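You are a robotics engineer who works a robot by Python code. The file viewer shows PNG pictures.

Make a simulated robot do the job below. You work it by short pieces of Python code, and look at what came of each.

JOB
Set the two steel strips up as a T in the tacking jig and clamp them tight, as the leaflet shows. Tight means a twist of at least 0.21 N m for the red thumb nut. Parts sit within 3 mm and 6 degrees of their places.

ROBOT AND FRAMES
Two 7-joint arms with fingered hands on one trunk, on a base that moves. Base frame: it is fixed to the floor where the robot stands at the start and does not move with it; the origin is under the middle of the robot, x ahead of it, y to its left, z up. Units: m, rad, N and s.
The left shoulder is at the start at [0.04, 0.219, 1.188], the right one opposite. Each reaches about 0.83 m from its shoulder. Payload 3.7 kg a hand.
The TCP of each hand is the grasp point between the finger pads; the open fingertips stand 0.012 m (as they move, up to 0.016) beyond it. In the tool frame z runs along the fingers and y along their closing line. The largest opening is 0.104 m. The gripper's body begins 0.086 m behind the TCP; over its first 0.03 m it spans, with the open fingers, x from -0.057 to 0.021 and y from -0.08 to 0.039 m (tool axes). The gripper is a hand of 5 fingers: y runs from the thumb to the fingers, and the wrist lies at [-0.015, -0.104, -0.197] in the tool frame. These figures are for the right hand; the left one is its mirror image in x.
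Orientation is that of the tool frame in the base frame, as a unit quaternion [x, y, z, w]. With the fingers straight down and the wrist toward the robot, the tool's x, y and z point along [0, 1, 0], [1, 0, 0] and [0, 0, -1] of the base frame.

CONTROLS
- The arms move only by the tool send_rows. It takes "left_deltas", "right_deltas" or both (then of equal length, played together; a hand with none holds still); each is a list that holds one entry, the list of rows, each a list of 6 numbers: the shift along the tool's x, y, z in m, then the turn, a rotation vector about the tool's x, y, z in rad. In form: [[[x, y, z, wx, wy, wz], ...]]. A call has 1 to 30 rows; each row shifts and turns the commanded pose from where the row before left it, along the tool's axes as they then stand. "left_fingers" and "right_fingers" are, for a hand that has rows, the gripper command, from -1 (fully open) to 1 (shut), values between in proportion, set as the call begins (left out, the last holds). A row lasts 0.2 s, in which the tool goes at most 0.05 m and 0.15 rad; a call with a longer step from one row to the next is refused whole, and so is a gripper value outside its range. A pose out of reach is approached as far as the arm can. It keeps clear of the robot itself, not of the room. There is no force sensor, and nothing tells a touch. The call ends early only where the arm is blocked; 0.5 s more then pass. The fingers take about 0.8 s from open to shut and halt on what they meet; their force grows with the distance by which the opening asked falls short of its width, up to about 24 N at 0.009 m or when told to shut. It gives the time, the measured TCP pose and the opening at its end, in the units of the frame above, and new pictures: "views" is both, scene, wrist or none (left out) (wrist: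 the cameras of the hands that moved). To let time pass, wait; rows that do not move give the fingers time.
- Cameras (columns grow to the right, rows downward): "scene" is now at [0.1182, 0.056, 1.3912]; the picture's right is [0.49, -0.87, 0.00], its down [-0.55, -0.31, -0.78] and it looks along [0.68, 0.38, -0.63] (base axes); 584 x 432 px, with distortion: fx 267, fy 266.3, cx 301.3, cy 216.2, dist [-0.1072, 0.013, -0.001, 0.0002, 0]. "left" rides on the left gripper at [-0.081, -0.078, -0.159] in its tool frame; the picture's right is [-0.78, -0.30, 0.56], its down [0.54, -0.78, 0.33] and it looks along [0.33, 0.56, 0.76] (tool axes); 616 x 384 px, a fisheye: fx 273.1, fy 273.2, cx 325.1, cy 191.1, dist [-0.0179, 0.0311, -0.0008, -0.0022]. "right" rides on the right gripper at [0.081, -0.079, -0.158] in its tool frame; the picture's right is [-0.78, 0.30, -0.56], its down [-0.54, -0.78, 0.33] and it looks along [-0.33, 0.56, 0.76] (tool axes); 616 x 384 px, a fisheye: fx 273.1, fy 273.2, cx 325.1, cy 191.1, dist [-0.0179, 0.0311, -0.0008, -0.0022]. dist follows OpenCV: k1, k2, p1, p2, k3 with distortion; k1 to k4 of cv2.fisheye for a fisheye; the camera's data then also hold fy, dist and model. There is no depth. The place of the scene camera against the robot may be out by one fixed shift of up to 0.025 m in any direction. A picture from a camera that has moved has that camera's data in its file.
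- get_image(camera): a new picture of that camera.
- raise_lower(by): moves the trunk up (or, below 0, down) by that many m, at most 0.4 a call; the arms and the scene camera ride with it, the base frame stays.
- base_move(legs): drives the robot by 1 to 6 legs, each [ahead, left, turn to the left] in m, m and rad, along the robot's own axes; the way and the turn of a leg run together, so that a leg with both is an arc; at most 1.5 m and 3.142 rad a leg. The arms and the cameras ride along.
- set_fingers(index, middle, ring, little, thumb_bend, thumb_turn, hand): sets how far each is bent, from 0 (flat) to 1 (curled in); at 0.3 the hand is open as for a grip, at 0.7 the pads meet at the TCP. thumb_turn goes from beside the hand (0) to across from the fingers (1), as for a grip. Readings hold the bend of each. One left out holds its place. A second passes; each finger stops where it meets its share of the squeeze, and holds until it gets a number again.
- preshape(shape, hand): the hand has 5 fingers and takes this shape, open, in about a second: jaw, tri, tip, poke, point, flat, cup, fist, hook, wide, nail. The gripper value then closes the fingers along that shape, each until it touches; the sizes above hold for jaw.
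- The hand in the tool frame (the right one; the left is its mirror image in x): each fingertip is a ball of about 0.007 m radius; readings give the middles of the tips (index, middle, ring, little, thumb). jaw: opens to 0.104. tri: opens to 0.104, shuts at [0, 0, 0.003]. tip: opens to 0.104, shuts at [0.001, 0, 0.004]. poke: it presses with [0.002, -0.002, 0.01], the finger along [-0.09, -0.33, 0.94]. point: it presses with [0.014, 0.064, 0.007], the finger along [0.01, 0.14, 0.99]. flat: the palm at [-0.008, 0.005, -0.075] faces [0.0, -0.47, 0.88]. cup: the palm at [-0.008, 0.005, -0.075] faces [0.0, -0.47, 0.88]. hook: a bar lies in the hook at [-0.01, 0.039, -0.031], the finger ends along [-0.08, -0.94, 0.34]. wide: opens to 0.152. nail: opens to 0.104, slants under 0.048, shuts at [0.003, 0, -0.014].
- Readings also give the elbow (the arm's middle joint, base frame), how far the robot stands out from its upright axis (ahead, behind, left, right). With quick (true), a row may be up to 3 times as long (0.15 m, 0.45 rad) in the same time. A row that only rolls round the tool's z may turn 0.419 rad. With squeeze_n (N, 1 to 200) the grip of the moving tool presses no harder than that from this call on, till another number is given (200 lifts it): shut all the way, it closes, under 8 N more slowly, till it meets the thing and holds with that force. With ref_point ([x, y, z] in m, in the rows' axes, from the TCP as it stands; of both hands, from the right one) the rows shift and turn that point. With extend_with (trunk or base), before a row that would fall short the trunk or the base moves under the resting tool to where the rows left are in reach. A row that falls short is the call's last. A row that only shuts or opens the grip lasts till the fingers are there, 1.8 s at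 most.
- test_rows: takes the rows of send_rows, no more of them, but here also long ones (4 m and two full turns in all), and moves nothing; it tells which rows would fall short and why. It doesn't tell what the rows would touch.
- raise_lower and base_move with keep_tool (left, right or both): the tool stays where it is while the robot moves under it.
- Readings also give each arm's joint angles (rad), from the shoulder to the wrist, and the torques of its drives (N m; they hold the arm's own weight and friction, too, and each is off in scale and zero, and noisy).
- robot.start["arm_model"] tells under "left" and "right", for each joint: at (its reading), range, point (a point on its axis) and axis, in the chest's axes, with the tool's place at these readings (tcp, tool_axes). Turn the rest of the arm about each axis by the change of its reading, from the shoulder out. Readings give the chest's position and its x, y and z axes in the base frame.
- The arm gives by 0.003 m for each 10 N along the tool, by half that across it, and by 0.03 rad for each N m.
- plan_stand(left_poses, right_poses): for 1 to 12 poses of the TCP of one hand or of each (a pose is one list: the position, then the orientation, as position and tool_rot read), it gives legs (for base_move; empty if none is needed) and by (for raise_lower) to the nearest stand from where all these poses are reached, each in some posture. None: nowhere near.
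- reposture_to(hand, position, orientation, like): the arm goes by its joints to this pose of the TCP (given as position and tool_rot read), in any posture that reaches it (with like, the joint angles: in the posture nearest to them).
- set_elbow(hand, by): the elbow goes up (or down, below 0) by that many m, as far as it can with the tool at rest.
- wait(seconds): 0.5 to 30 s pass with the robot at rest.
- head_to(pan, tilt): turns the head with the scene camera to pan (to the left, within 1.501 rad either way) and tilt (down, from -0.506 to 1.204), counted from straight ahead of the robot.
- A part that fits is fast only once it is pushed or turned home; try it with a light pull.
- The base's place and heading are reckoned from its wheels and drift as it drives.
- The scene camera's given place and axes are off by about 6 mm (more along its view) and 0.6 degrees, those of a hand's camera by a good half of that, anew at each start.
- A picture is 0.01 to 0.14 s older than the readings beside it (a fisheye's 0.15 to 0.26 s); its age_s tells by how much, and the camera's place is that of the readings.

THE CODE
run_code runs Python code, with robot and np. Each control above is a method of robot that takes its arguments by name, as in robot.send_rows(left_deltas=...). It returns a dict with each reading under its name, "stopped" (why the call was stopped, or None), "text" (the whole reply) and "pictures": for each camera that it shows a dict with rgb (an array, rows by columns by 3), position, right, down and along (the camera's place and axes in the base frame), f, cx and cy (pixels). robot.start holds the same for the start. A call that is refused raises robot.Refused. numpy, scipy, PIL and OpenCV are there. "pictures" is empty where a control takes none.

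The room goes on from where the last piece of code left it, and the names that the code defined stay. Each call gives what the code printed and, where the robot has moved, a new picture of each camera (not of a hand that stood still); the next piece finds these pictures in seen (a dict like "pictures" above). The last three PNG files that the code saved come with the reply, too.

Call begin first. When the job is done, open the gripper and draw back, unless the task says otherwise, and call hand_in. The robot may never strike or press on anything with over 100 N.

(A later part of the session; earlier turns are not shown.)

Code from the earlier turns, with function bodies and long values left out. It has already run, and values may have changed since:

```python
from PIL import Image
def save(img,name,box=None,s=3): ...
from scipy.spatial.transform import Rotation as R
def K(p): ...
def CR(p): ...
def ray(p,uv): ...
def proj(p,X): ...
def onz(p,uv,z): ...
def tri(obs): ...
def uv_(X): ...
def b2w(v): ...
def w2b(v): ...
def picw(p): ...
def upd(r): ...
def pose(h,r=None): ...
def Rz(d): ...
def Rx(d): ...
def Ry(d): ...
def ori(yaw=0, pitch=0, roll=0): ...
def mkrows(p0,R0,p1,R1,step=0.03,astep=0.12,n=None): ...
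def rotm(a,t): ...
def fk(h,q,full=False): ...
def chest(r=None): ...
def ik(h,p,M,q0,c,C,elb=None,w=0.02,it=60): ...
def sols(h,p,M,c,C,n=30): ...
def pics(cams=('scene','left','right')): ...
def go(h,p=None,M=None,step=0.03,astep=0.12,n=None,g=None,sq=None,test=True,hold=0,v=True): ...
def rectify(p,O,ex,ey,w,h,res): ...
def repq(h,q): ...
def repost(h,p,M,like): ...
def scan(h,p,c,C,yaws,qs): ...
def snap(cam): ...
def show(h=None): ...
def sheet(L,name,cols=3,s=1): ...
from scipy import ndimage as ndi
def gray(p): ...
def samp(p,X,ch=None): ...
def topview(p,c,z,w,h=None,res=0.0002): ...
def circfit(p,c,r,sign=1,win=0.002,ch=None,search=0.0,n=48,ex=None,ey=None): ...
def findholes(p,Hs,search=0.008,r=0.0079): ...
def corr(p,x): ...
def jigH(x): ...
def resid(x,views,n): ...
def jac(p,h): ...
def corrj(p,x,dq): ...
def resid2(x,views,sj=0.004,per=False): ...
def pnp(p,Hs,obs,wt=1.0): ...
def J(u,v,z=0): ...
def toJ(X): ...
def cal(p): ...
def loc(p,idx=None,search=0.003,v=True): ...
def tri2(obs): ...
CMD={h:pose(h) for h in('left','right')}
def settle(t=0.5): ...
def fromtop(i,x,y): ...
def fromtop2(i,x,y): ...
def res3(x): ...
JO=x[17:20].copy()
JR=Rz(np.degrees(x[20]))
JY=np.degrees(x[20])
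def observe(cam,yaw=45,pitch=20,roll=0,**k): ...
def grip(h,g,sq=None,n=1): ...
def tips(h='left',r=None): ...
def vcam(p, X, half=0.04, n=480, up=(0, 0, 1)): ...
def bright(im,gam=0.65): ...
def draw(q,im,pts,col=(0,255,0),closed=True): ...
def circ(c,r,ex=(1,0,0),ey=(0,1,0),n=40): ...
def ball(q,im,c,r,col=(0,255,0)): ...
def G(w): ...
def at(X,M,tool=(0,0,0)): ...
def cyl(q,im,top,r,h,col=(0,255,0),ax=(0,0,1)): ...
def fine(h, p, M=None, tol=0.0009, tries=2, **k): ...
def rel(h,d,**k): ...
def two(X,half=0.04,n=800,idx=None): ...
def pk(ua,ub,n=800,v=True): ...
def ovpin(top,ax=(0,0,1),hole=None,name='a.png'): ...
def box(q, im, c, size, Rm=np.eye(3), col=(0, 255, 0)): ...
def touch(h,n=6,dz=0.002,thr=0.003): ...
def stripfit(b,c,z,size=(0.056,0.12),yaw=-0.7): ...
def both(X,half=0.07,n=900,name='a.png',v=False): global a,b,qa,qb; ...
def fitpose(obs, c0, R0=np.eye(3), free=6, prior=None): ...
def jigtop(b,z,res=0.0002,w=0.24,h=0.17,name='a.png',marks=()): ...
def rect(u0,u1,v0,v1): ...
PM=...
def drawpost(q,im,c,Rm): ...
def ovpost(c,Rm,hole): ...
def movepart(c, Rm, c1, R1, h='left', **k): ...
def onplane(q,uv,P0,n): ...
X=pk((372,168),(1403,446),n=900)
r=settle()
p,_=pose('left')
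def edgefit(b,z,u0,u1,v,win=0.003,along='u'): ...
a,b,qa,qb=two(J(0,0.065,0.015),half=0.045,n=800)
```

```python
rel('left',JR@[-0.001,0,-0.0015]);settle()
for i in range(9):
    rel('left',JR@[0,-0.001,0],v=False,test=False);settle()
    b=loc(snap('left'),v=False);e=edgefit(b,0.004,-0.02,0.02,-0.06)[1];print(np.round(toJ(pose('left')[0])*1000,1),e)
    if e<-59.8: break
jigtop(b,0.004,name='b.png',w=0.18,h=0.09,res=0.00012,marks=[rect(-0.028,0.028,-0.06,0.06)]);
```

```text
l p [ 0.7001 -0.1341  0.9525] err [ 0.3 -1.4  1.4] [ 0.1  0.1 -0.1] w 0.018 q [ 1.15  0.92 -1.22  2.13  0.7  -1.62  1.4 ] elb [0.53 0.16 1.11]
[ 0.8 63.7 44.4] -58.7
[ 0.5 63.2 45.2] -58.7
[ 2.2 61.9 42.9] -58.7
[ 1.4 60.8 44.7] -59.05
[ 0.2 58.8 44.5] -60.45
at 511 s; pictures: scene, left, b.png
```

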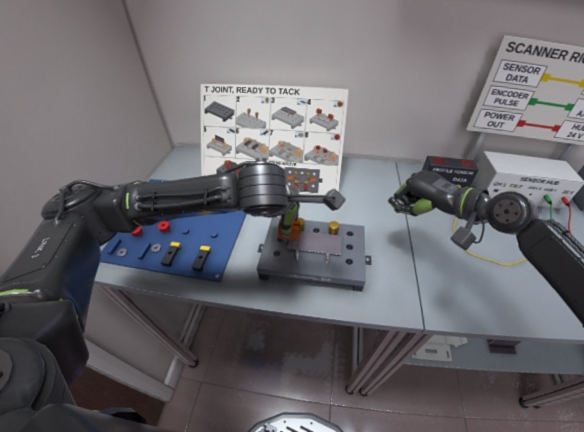

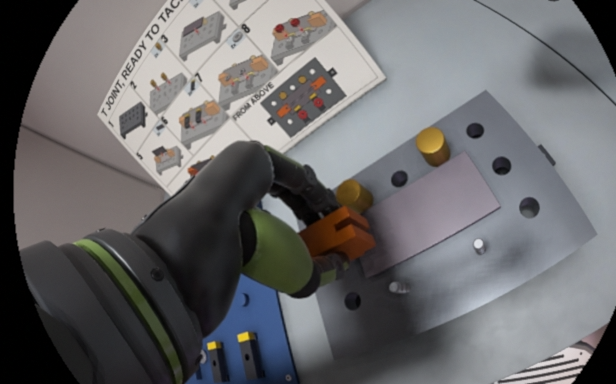

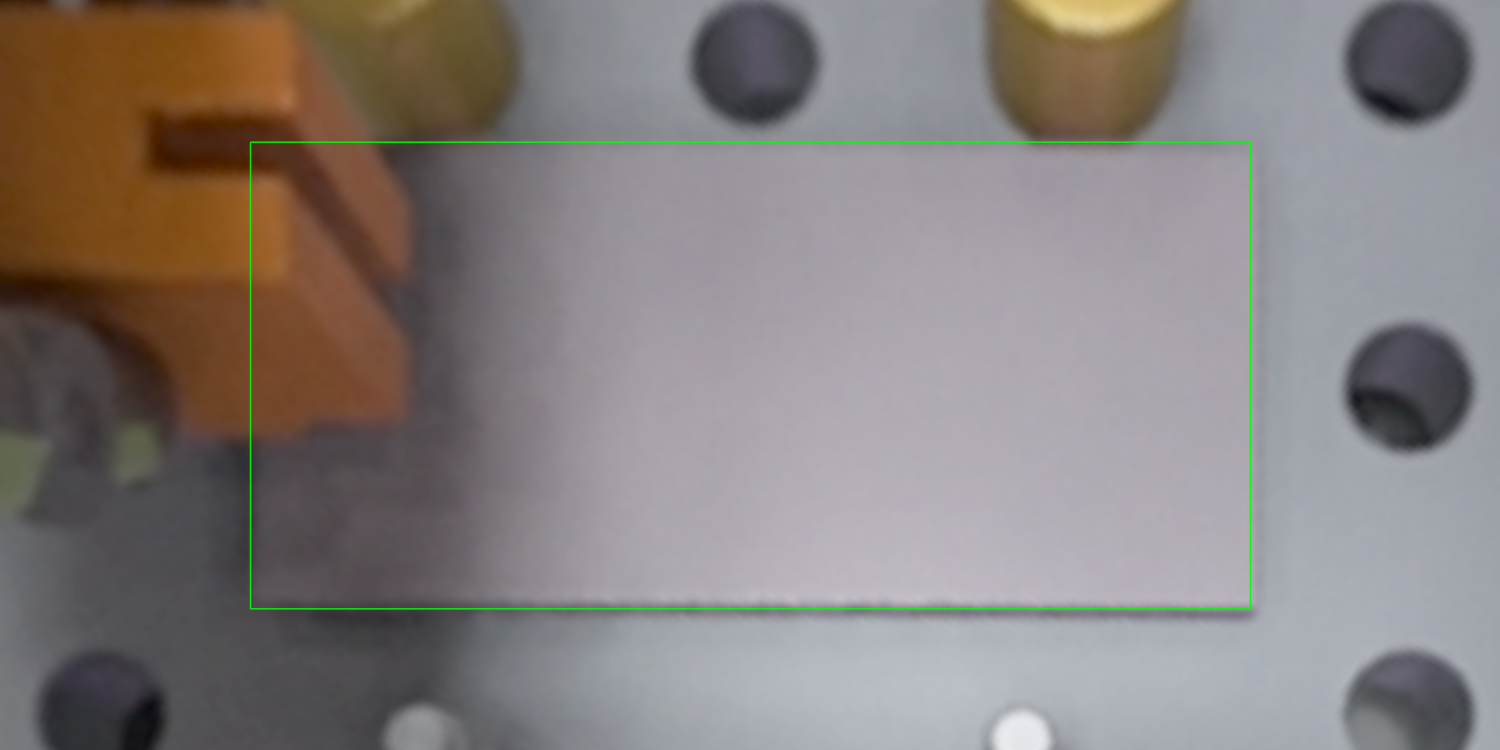

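```python
rel('left',JR@[0,0.002,0.004],step=0.002,v=False);rel('left',JR@[0,0.011,0],step=0.003);settle()
a,b,qa,qb=two(J(0,0.07,0.03),half=0.055,n=900)
sheet([bright(qa['rgb']),bright(qb['rgb'])],'b.png',2)
```

```text
l p [ 0.7013 -0.125   0.9566] err [ 1.4 -0.3  1.5] [ 0.1  0.1 -0.1] w 0.0183 q [ 1.15  0.95 -1.2   2.14  0.71 -1.62  1.38] elb [0.53 0.17 1.11]
right holes [2, 4, 9, 11] rms 0.06 [ 5.5  2.5  1.1 -1.1  2.8 -1.4]
left holes [2, 4, 9, 10, 11] rms 0.03 [-0.5  1.2  0.4 -2.1 -0.8 -0.2]
at 513 s; pictures: scene, left, b.png
```

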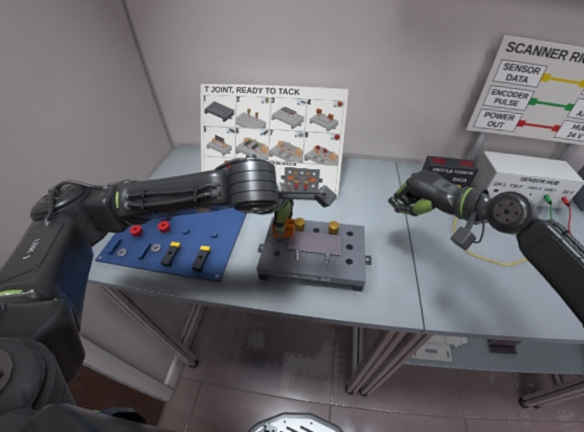

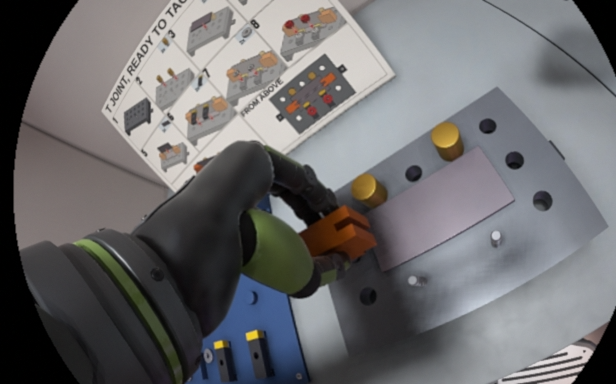

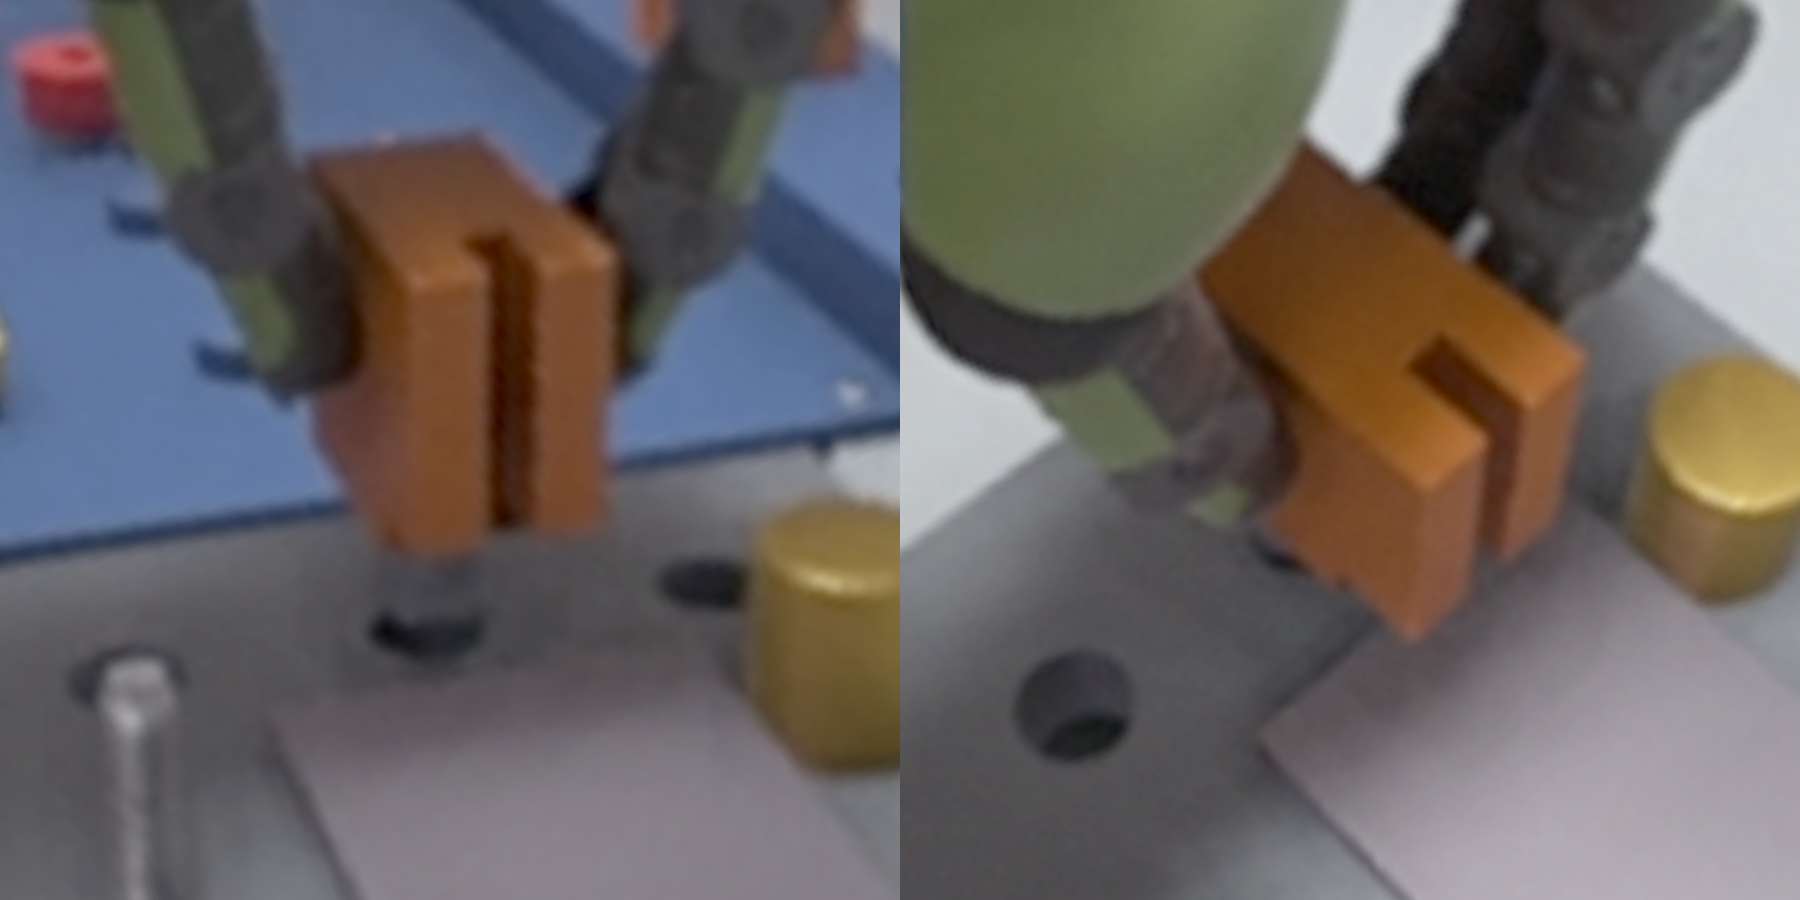

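```python
c,Rm=fitpose([(qa,(413,288),PM['tnn']),(qa,(614,260),PM['tnf']),(qa,(306,158),PM['tbn']),(qa,(484,134),PM['tbf']),(qa,(411,558),PM['bnn']),(qa,(606,529),PM['bnf']),(qa,(312,443),PM['bbn']),(qb,(523,488),PM['tnn']),(qb,(688,356),PM['tnf']),(qb,(512,644),PM['bnn'])],J(0,0.08,0.03),JR)
movepart(c,Rm,J(0,0.0802,0.02),JR,step=0.002,astep=0.02);settle()
rel('left',[0,0,-0.011],step=0.002);r=settle()
if pose('left')[0][2]-CMD['left'][0][2]<0.003:
    rel('left',[0,0,-0.0105],step=0.002);r=settle();show('left')
a,b,qa,qb=two(J(0,0.07,0.02),half=0.055,n=900)
ovpost(J(0,0.08,0.0),JR,5)
```

```text
J pos [ 0.3 80.7 22.1] rot [-0.  -0.1 -0.7] res [-2.5 -3.2  2.4  0.4 -3.5 -5.7  3.6 -1.   1.6  3.3  3.6  3.6 -2.3  3.5 -1.8  1.2 -0.9 -0.3 -0.3 -1.4]
l p [ 0.702  -0.1264  0.9538] err [ 2.3 -1.2  0.7] [ 0.1  0.2 -0.1] w 0.0183 q [ 1.14  0.94 -1.2   2.14  0.71 -1.63  1.4 ] elb [0.53 0.17 1.11]
l p [ 0.7019 -0.1277  0.949 ] err [ 2.2 -2.6  6.9] [-0.1 -0.1 -0.1] w 0.0188 q [ 1.13  0.94 -1.2   2.13  0.69 -1.61  1.4 ] elb [0.53 0.17 1.11]
right holes [2, 4, 9, 11] rms 0.04 [ 4.2  2.7  0.2 -2.8  3.2  0. ]
left holes [2, 4, 9, 10, 11] rms 0.05 [ 0.  -0.4 -0.7 -2.3 -0.3 -2.5]
at 516 s; pictures: scene, left, a.png
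```

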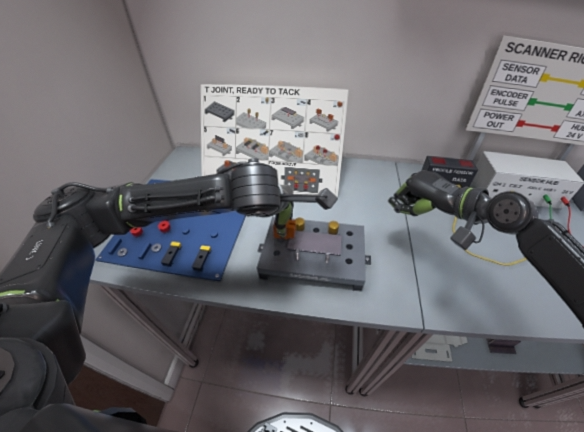

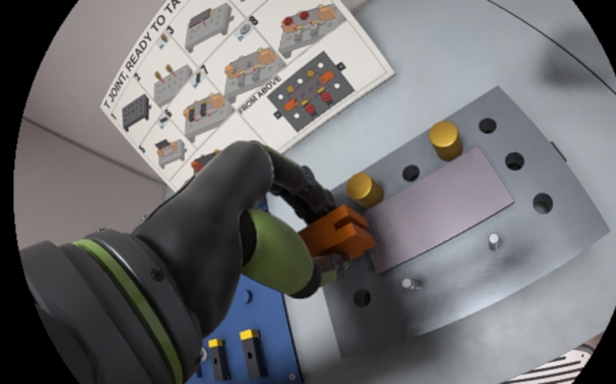

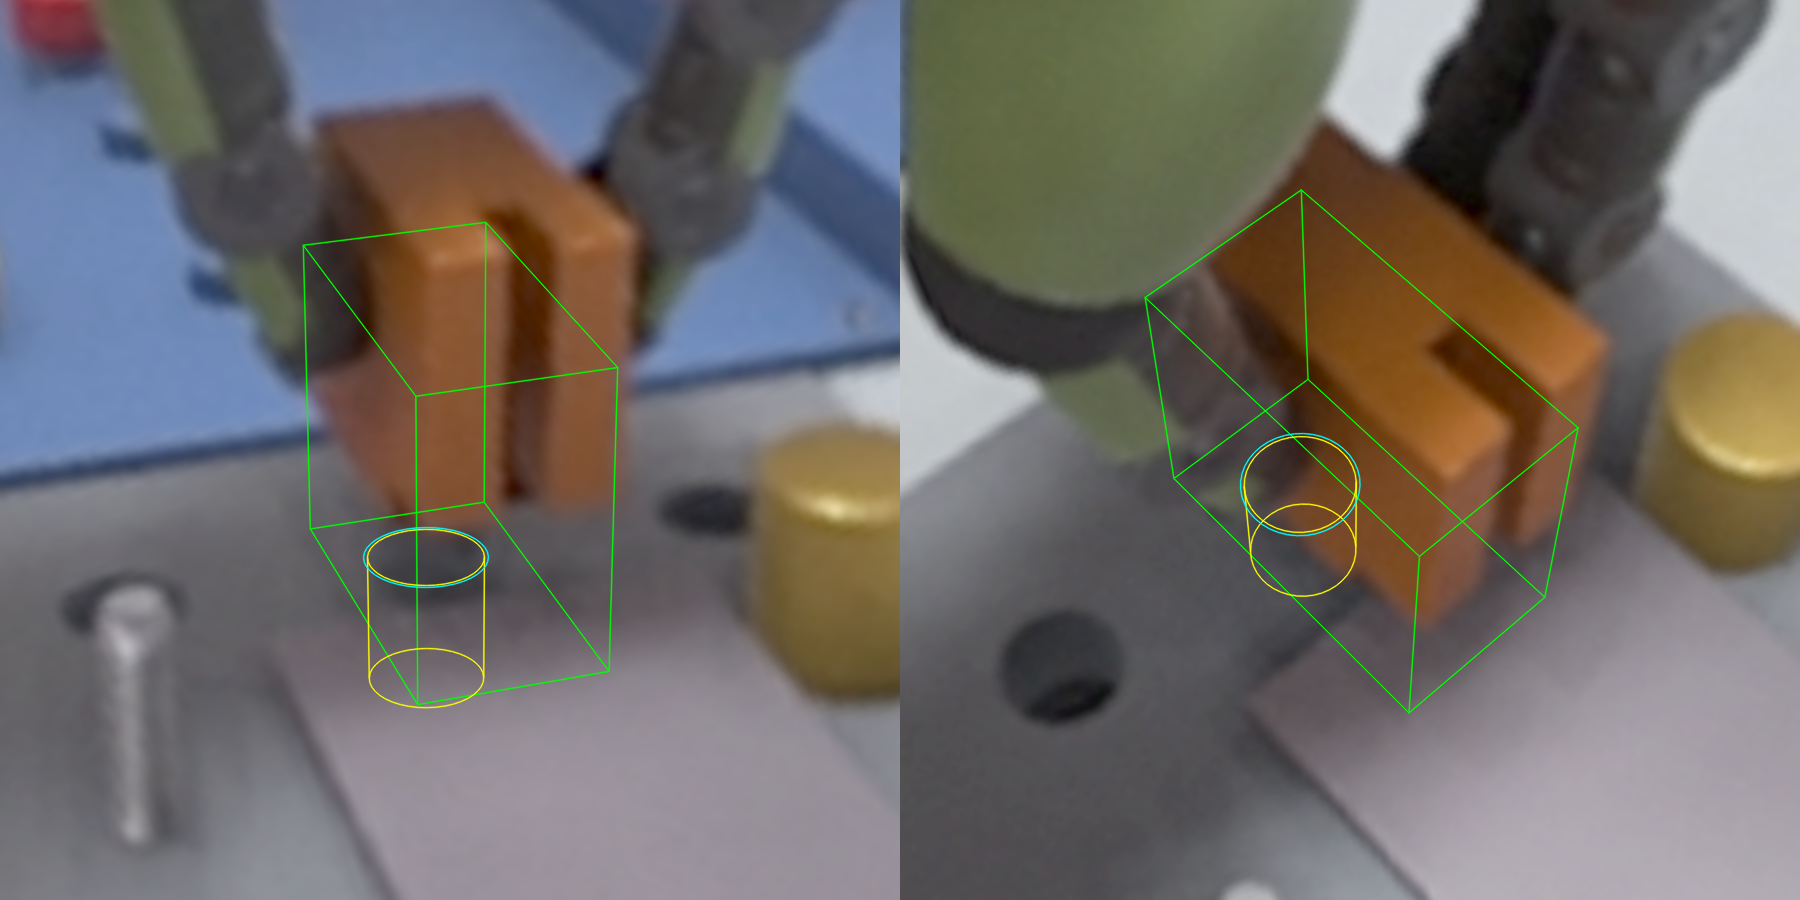

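```python
rel('left',JR@[-0.001,0.001,0.011],step=0.002);settle()
a,b,qa,qb=two(J(0,0.07,0.03),half=0.055,n=900)
sheet([bright(qa['rgb']),bright(qb['rgb'])],'b.png',2)
```

```text
l p [ 0.7005 -0.1253  0.9542] err [ 1.8 -1.2  1.1] [ 0.1  0.2 -0. ] w 0.019 q [ 1.14  0.95 -1.2   2.14  0.7  -1.63  1.4 ] elb [0.53 0.17 1.11]
right holes [2, 4, 9, 11] rms 0.06 [ 4.9  1.3  0.5 -2.5  3.9  1. ]
left holes [2, 4, 9, 10, 11] rms 0.04 [-0.1 -0.9 -0.3 -1.  -0.6 -0.9]
at 519 s; pictures: scene, left, b.png
```

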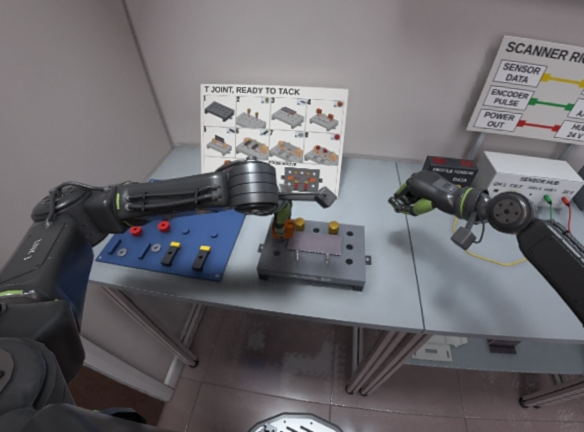

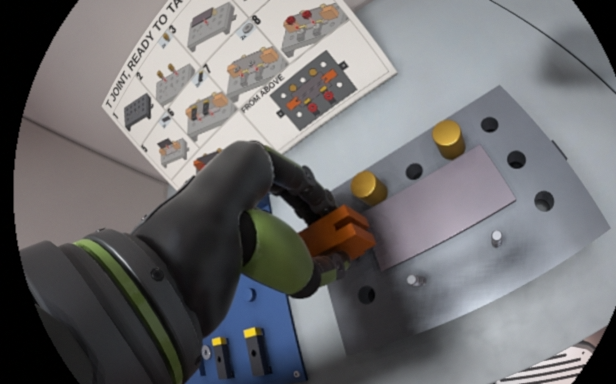

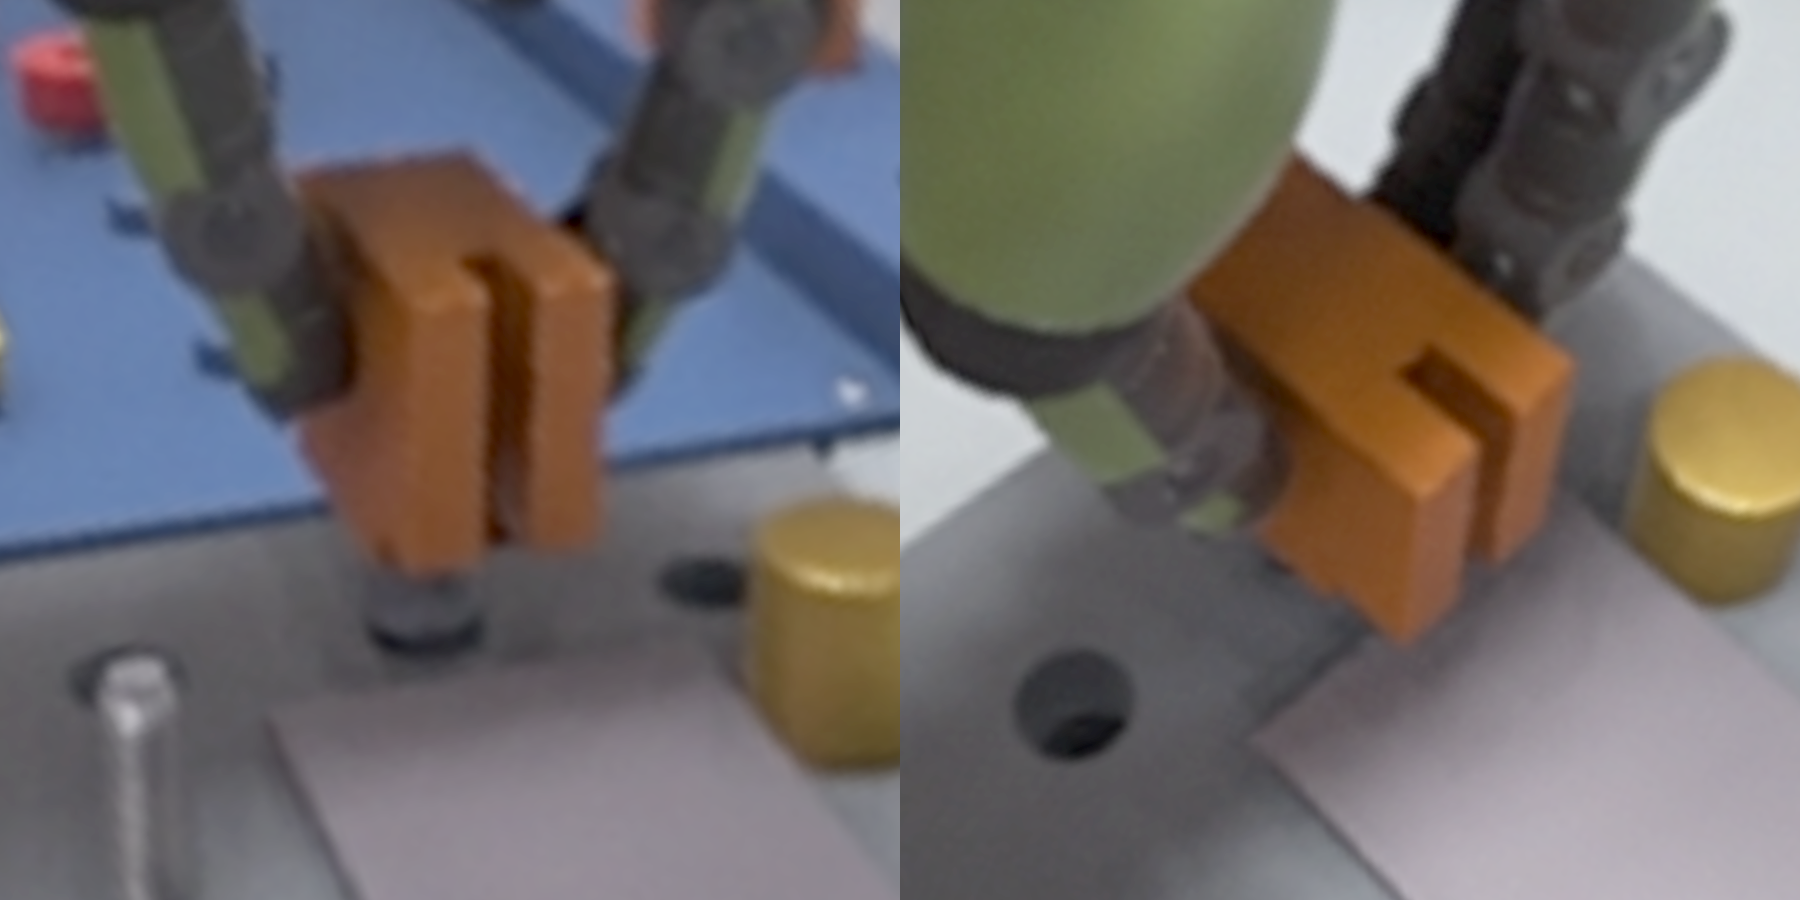

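```python
c,Rm=fitpose([(qa,(412,308),PM['tnn']),(qa,(612,277),PM['tnf']),(qa,(297,176),PM['tbn']),(qa,(471,150),PM['tbf']),(qa,(408,578),PM['bnn']),(qa,(601,545),PM['bnf']),(qa,(303,458),PM['bbn']),(qb,(516,497),PM['tnn']),(qb,(676,365),PM['tnf']),(qb,(505,649),PM['bnn'])],J(0,0.08,0.03),JR)
HELD={}
def hold(b,c,Rm): C0=CR(b);HELD['c']=C0.T@(c-b['position']);HELD['R']=C0.T@Rm
def held(b=None):
    b=b or loc(snap('left'),v=False);C0=CR(b);return b['position']+C0@HELD['c'],C0@HELD['R']
hold(b,c,Rm)
def descend(tx,z0,z1,dz=0.002,gain=0.7,lag=0.003,maxn=25,pt=(0,0,0)):
    # lower held point pt along vertical through jig (u,v); returns final z
    cz=None
    for i in range(maxn):
        c,Rm=held();X=toJ(c+Rm@np.array(pt));e=np.array(tx)-X[:2]
        if cz is None: cz=X[2]
        print(np.round(X*1000,1),'lag %.1f'%((X[2]-cz)*1000),'yaw %.1f'%np.degrees(R.from_matrix(JR.T@Rm).as_rotvec()[2]))
        if X[2]-cz>lag: print('held up');return False
        if cz<=z1+1e-5: return True
        step=min(dz,cz-z1)
        if X[2]>z0 and np.abs(e).max()>0.0007: step=min(step,0.0005)
        d=np.r_[np.clip(e*gain,-0.0015,0.0015) if X[2]>z0-0.003 else (0,0),-step];cz-=step
        rel('left',JR@d,v=False,test=False);settle()
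descend((0,0.0805),0.017,-0.002)
a,b,qa,qb=two(J(0,0.07,0.02),half=0.055,n=900)
ovpost(J(0,0.08,0.0),JR,5)
```

```text
J pos [-0.5 81.8 19.6] rot [ 0.4 -0.1  0.7] res [-2.8 -2.1  0.1  2.2 -4.2 -5.8  4.9 -0.9  2.8  1.1  3.9  2.9 -3.1  3.7 -1.4  0.9 -0.2 -1.4 -0.3 -0.6]
[-0.5 81.8 19.6] lag 0.0 yaw 0.7
[-1.2 80.9 19.9] lag 0.8 yaw 0.7
[ 0.3 80.3 19. ] lag 0.5 yaw 0.7
[ 0.1 80.7 16.9] lag 0.3 yaw 0.7
[ 0.3 81.  15.2] lag 0.7 yaw 0.8
[ 0.1 80.8 12.5] lag -0.1 yaw 0.7
[ 0.1 80.7 11. ] lag 0.4 yaw 0.7
[ 0.1 80.7  8.7] lag 0.2 yaw 0.7
[ 0.5 80.3  7. ] lag 0.5 yaw 0.7
[-0.2 80.7  5.5] lag 0.9 yaw 0.7
[ 0.3 80.4  3.6] lag 1.0 yaw 0.7
[ 0.  80.8  1.5] lag 1.0 yaw 0.7
[ 0.4 80.9 -0.3] lag 1.2 yaw 0.7
[ 0.4 80.8 -0.3] lag 1.7 yaw 0.7
right holes [2, 4, 9, 11] rms 0.05 [ 4.8  1.3  0.5 -2.3  3.7  0.7]
left holes [2, 4, 9, 10, 11] rms 0.04 [ 1.2  1.1 -0.1 -0.4  0.3 -2.3]
at 532 s; pictures: scene, left, a.png
```

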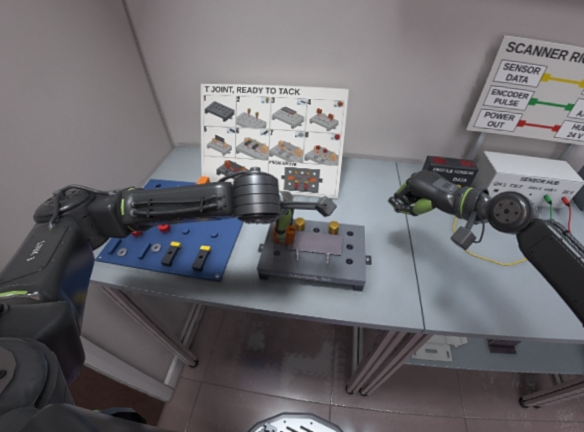

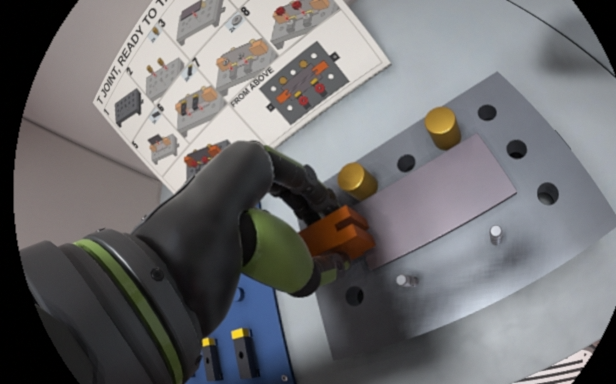

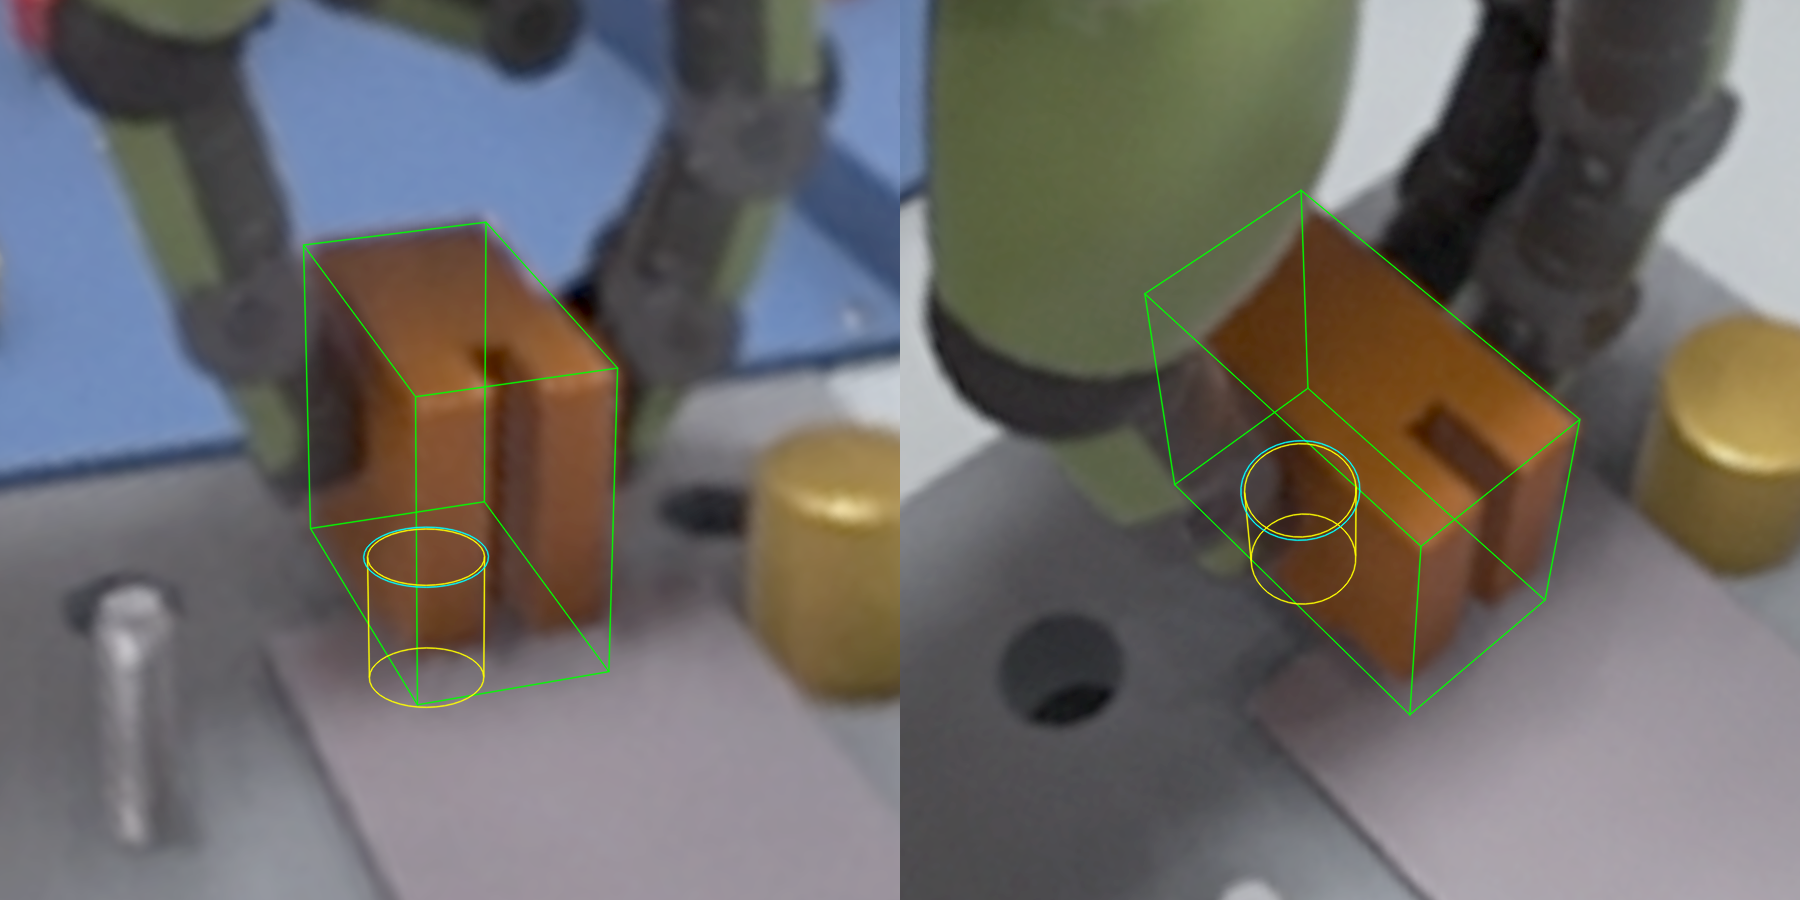

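```python
rel('left',[0,0,0.001],v=False);grip('left',G(0.042));rel('left',[0,0,0.07],step=0.01,v=False)
go('left',[0.78,0.05,1.02],ori(20),v=False)
go('left',[0.84,0.13,1.0],ori(60))
go('left',[0.858,0.135,0.96],ori(89.3),step=0.015);settle()
b=cal(snap('left'))
tv=topview(b,(0.86,0.135),0.930,0.12,0.12,0.00015);Image.fromarray(bright(tv)).save('a.png')
```

```text
l p [0.8433 0.1309 1.0004] err [3.3 0.9 0.4] [-0.2  0.5  0. ] w 0.0426 q [ 1.29  1.03 -1.11  1.36  0.73 -1.76  1.5 ] elb [0.52 0.19 1.15]
l p [0.8598 0.1337 0.9606] err [ 1.8 -1.3  0.6] [0.  0.2 0.1] w 0.0426 q [ 1.3   0.78 -1.1   0.93  0.62 -1.88  1.81] elb [0.56 0.12 1.14]
at 541 s; pictures: scene, left, a.png
```

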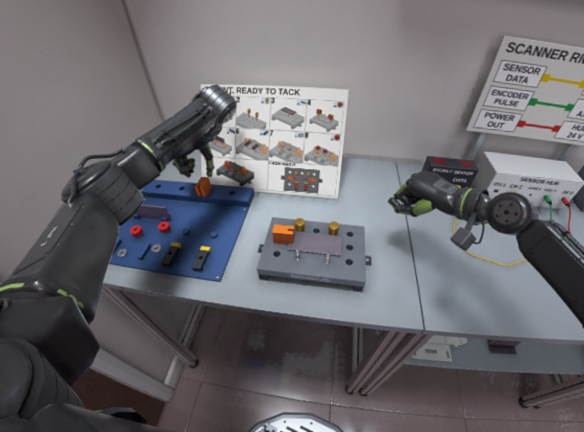

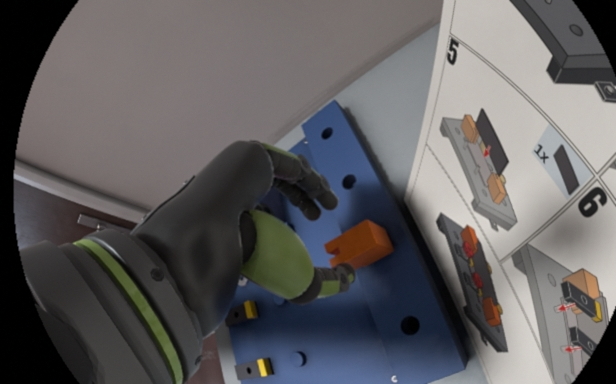

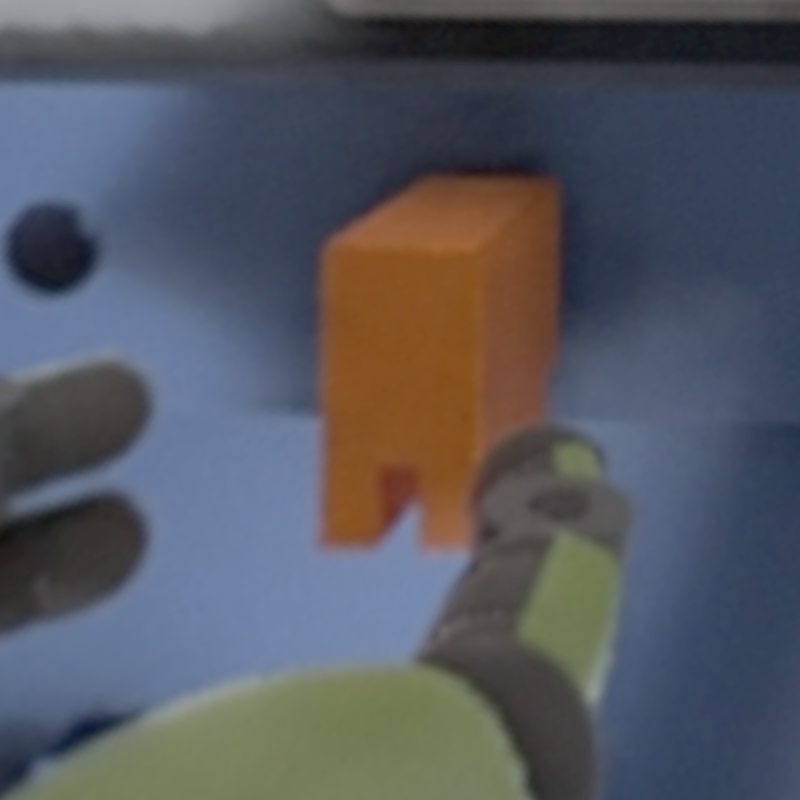

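```python
p,_=pose('left');d=np.array([0.862,0.1357,0.916])-p;print(d);rel('left',d,step=0.008);settle()
r=grip('left',1,sq=16);r=settle();print(np.array(r['left_fingertips'])[[0,1,4]],r['left_grip_width']);show('left')
rel('left',[0,0,0.012],step=0.003);rel('left',[0,0,0.045],step=0.008);r=settle();print(r['left_grip_width'])
ok=go('left',[0.80,0.06,1.02],ori(40),v=False,step=0.02)
M=ori(JY)
ok=ok and go('left',[0.75,-0.12,1.02],ori(10),v=False,step=0.02)
observe([0.59,-0.47,1.08],40,30)
ok=ok and go('left',J(0,-0.071,0.095),M,step=0.02)
ok=ok and go('left',J(0,-0.071,0.056),M,step=0.008);r=settle()
a,b,qa,qb=two(J(0,-0.07,0.035),half=0.055,n=900)
sheet([bright(qa['rgb']),bright(qb['rgb'])],'a.png',2)
```

```text
[ 0.0023  0.0015 -0.0447]
l p [0.8628 0.136  0.9157] err [ 2.5 -0.5  0.4] [-0.1  0.2 -0. ] w 0.0426 q [ 1.23  0.75 -1.09  0.87  0.61 -1.79  1.84] elb [0.56 0.12 1.12]
[[-0.0087  0.0144  0.0045]
 [ 0.0092  0.0152  0.004 ]
 [-0.0001 -0.0184  0.0031]] 0.0174
l p [0.8629 0.1362 0.9159] err [ 2.6 -0.2  0.6] [ 0.   0.2 -0. ] w 0.0174 q [ 1.23  0.75 -1.09  0.87  0.61 -1.79  1.84] elb [0.56 0.12 1.12]
l p [0.8626 0.1367 0.9273] err [2.3 0.2 0. ] [-0.1  0.2 -0. ] w 0.0173 q [ 1.24  0.76 -1.09  0.89  0.61 -1.81  1.83] elb [0.56 0.12 1.12]
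l p [0.8617 0.1364 0.973 ] err [ 1.4 -0.1  0.7] [-0.1  0.2 -0. ] w 0.0173 q [ 1.34  0.78 -1.12  0.92  0.63 -1.89  1.79] elb [0.57 0.12 1.14]
0.0173
r p [ 0.7573 -0.4383  0.9825] err [ 2.3 -1.  -0.2] [-0.3  0.1  0.1] w 0.0 q [ 1.14  0.62 -1.14  1.4   1.72 -0.59 -0.58] elb [ 0.34 -0.66  1.08]
l p [ 0.7029 -0.2702  1.004 ] err [ 3.9 -0.7  1.7] [0.  0.4 0. ] w 0.0167 q [ 1.32  0.48 -1.22  1.86  0.75 -1.82  1.43] elb [0.59 0.03 1.12]
l p [ 0.7022 -0.2689  0.964 ] err [3.1 0.6 0.7] [0.  0.4 0. ] w 0.0156 q [ 1.26  0.5  -1.28  1.86  0.7  -1.75  1.46] elb [0.58 0.04 1.1 ]
right holes [4, 9, 11] rms 0.04 [ 3.6  1.8  1.1 -3.8  4.4  0.3]
left holes [10, 11] rms 0.01 [ 0.6 -0.1 -1.  -1.1 -0.1 -0.8]
at 559 s; pictures: scene, right, left, a.png
```

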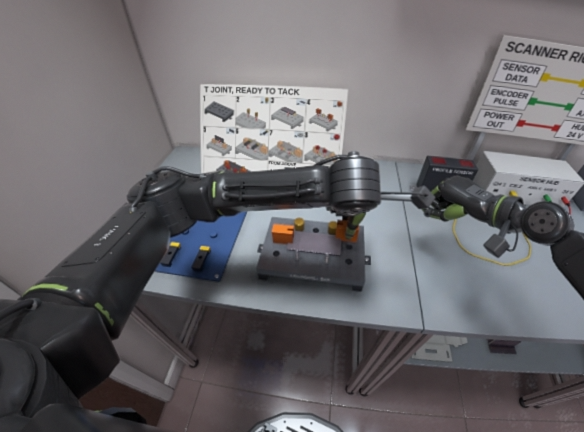

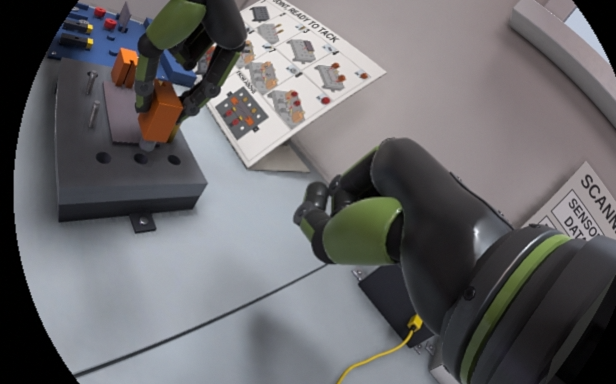

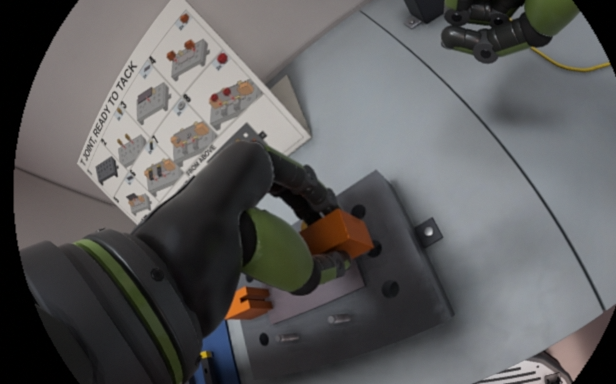

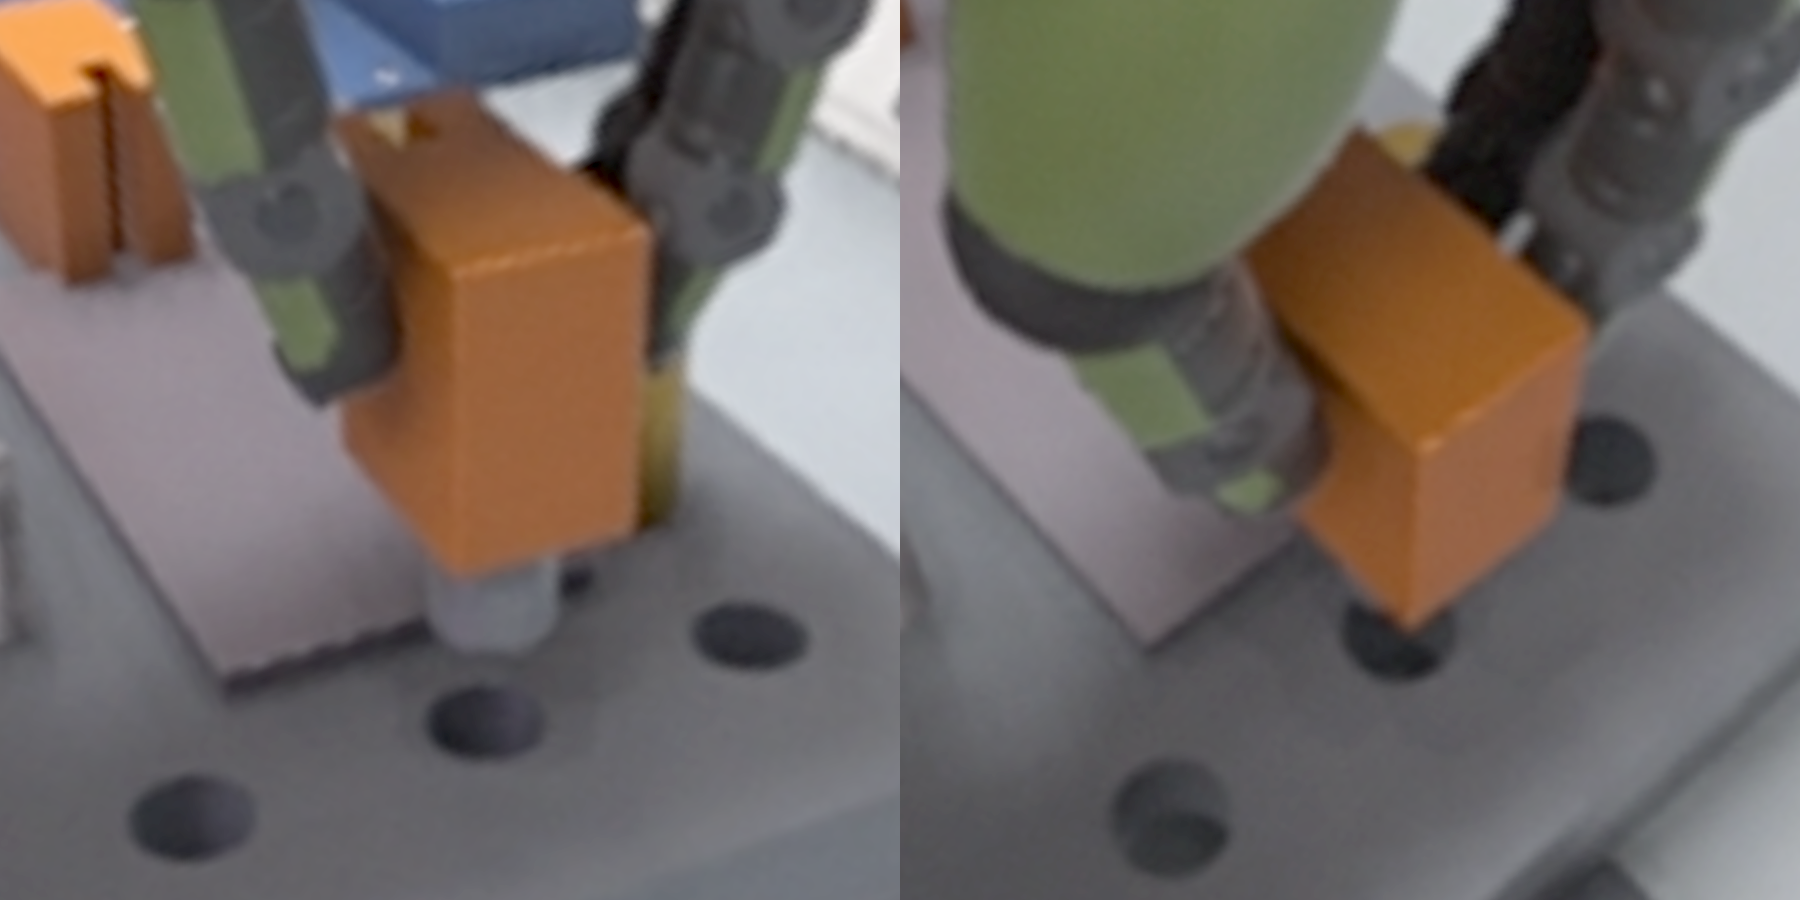

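```python
R180=JR@Rz(180)
obs=[(qa,(456,274),(.012,.012,.04)),(qa,(650,231),(-.012,.012,.04)),(qa,(455,582),(.012,.012,0)),(qa,(638,534),(-.012,.012,0)),(qa,(335,116),(.012,-.034,.04)),(qa,(469,92),(-.012,-.034,.04)),
(qb,(522,449),(.012,.012,.04)),(qb,(690,321),(-.012,.012,.04)),(qb,(511,636),(.012,.012,0)),(qb,(657,518),(-.012,.012,0))]
c,Rm=fitpose(obs,J(0,-0.08,0.03),R180)
print(np.degrees(R.from_matrix(Rm@R180.T).as_rotvec()))
print('strip corner',pk((226,672),(1148,644),n=900))
hold(b,c,Rm);ovpost(c,Rm,9);show()
```

```text
J pos [  2.8 -79.6  30.6] rot [  1.    1.6 176.3] res [  2.3  -5.4   9.3   0.2   1.6   3.1   4.6   6.5 -29.1   2.5  16.5  -1.7  -6.8  -2.5   4.6   4.1  -5.3  -7.5   0.9   1.2]
[-1.0027  0.6746 -3.7208]
[-27.7 -60.9   4.6] [[-1.9, 0.4], [1.7, -0.8]]
strip corner [ 0.6715 -0.2591  0.9119]
l p [ 0.702  -0.2692  0.9645] err [2.9 0.2 1.2] [0.  0.4 0. ] w 0.0156 q [ 1.26  0.5  -1.28  1.86  0.7  -1.75  1.46] elb [0.59 0.04 1.11]
r p [ 0.756  -0.438   0.9836] err [ 1.1 -0.7  0.9] [-0.3  0.1  0.1] w 0.0 q [ 1.14  0.61 -1.14  1.4   1.72 -0.58 -0.58] elb [ 0.34 -0.66  1.09]
at 559 s; pictures: a.png
```

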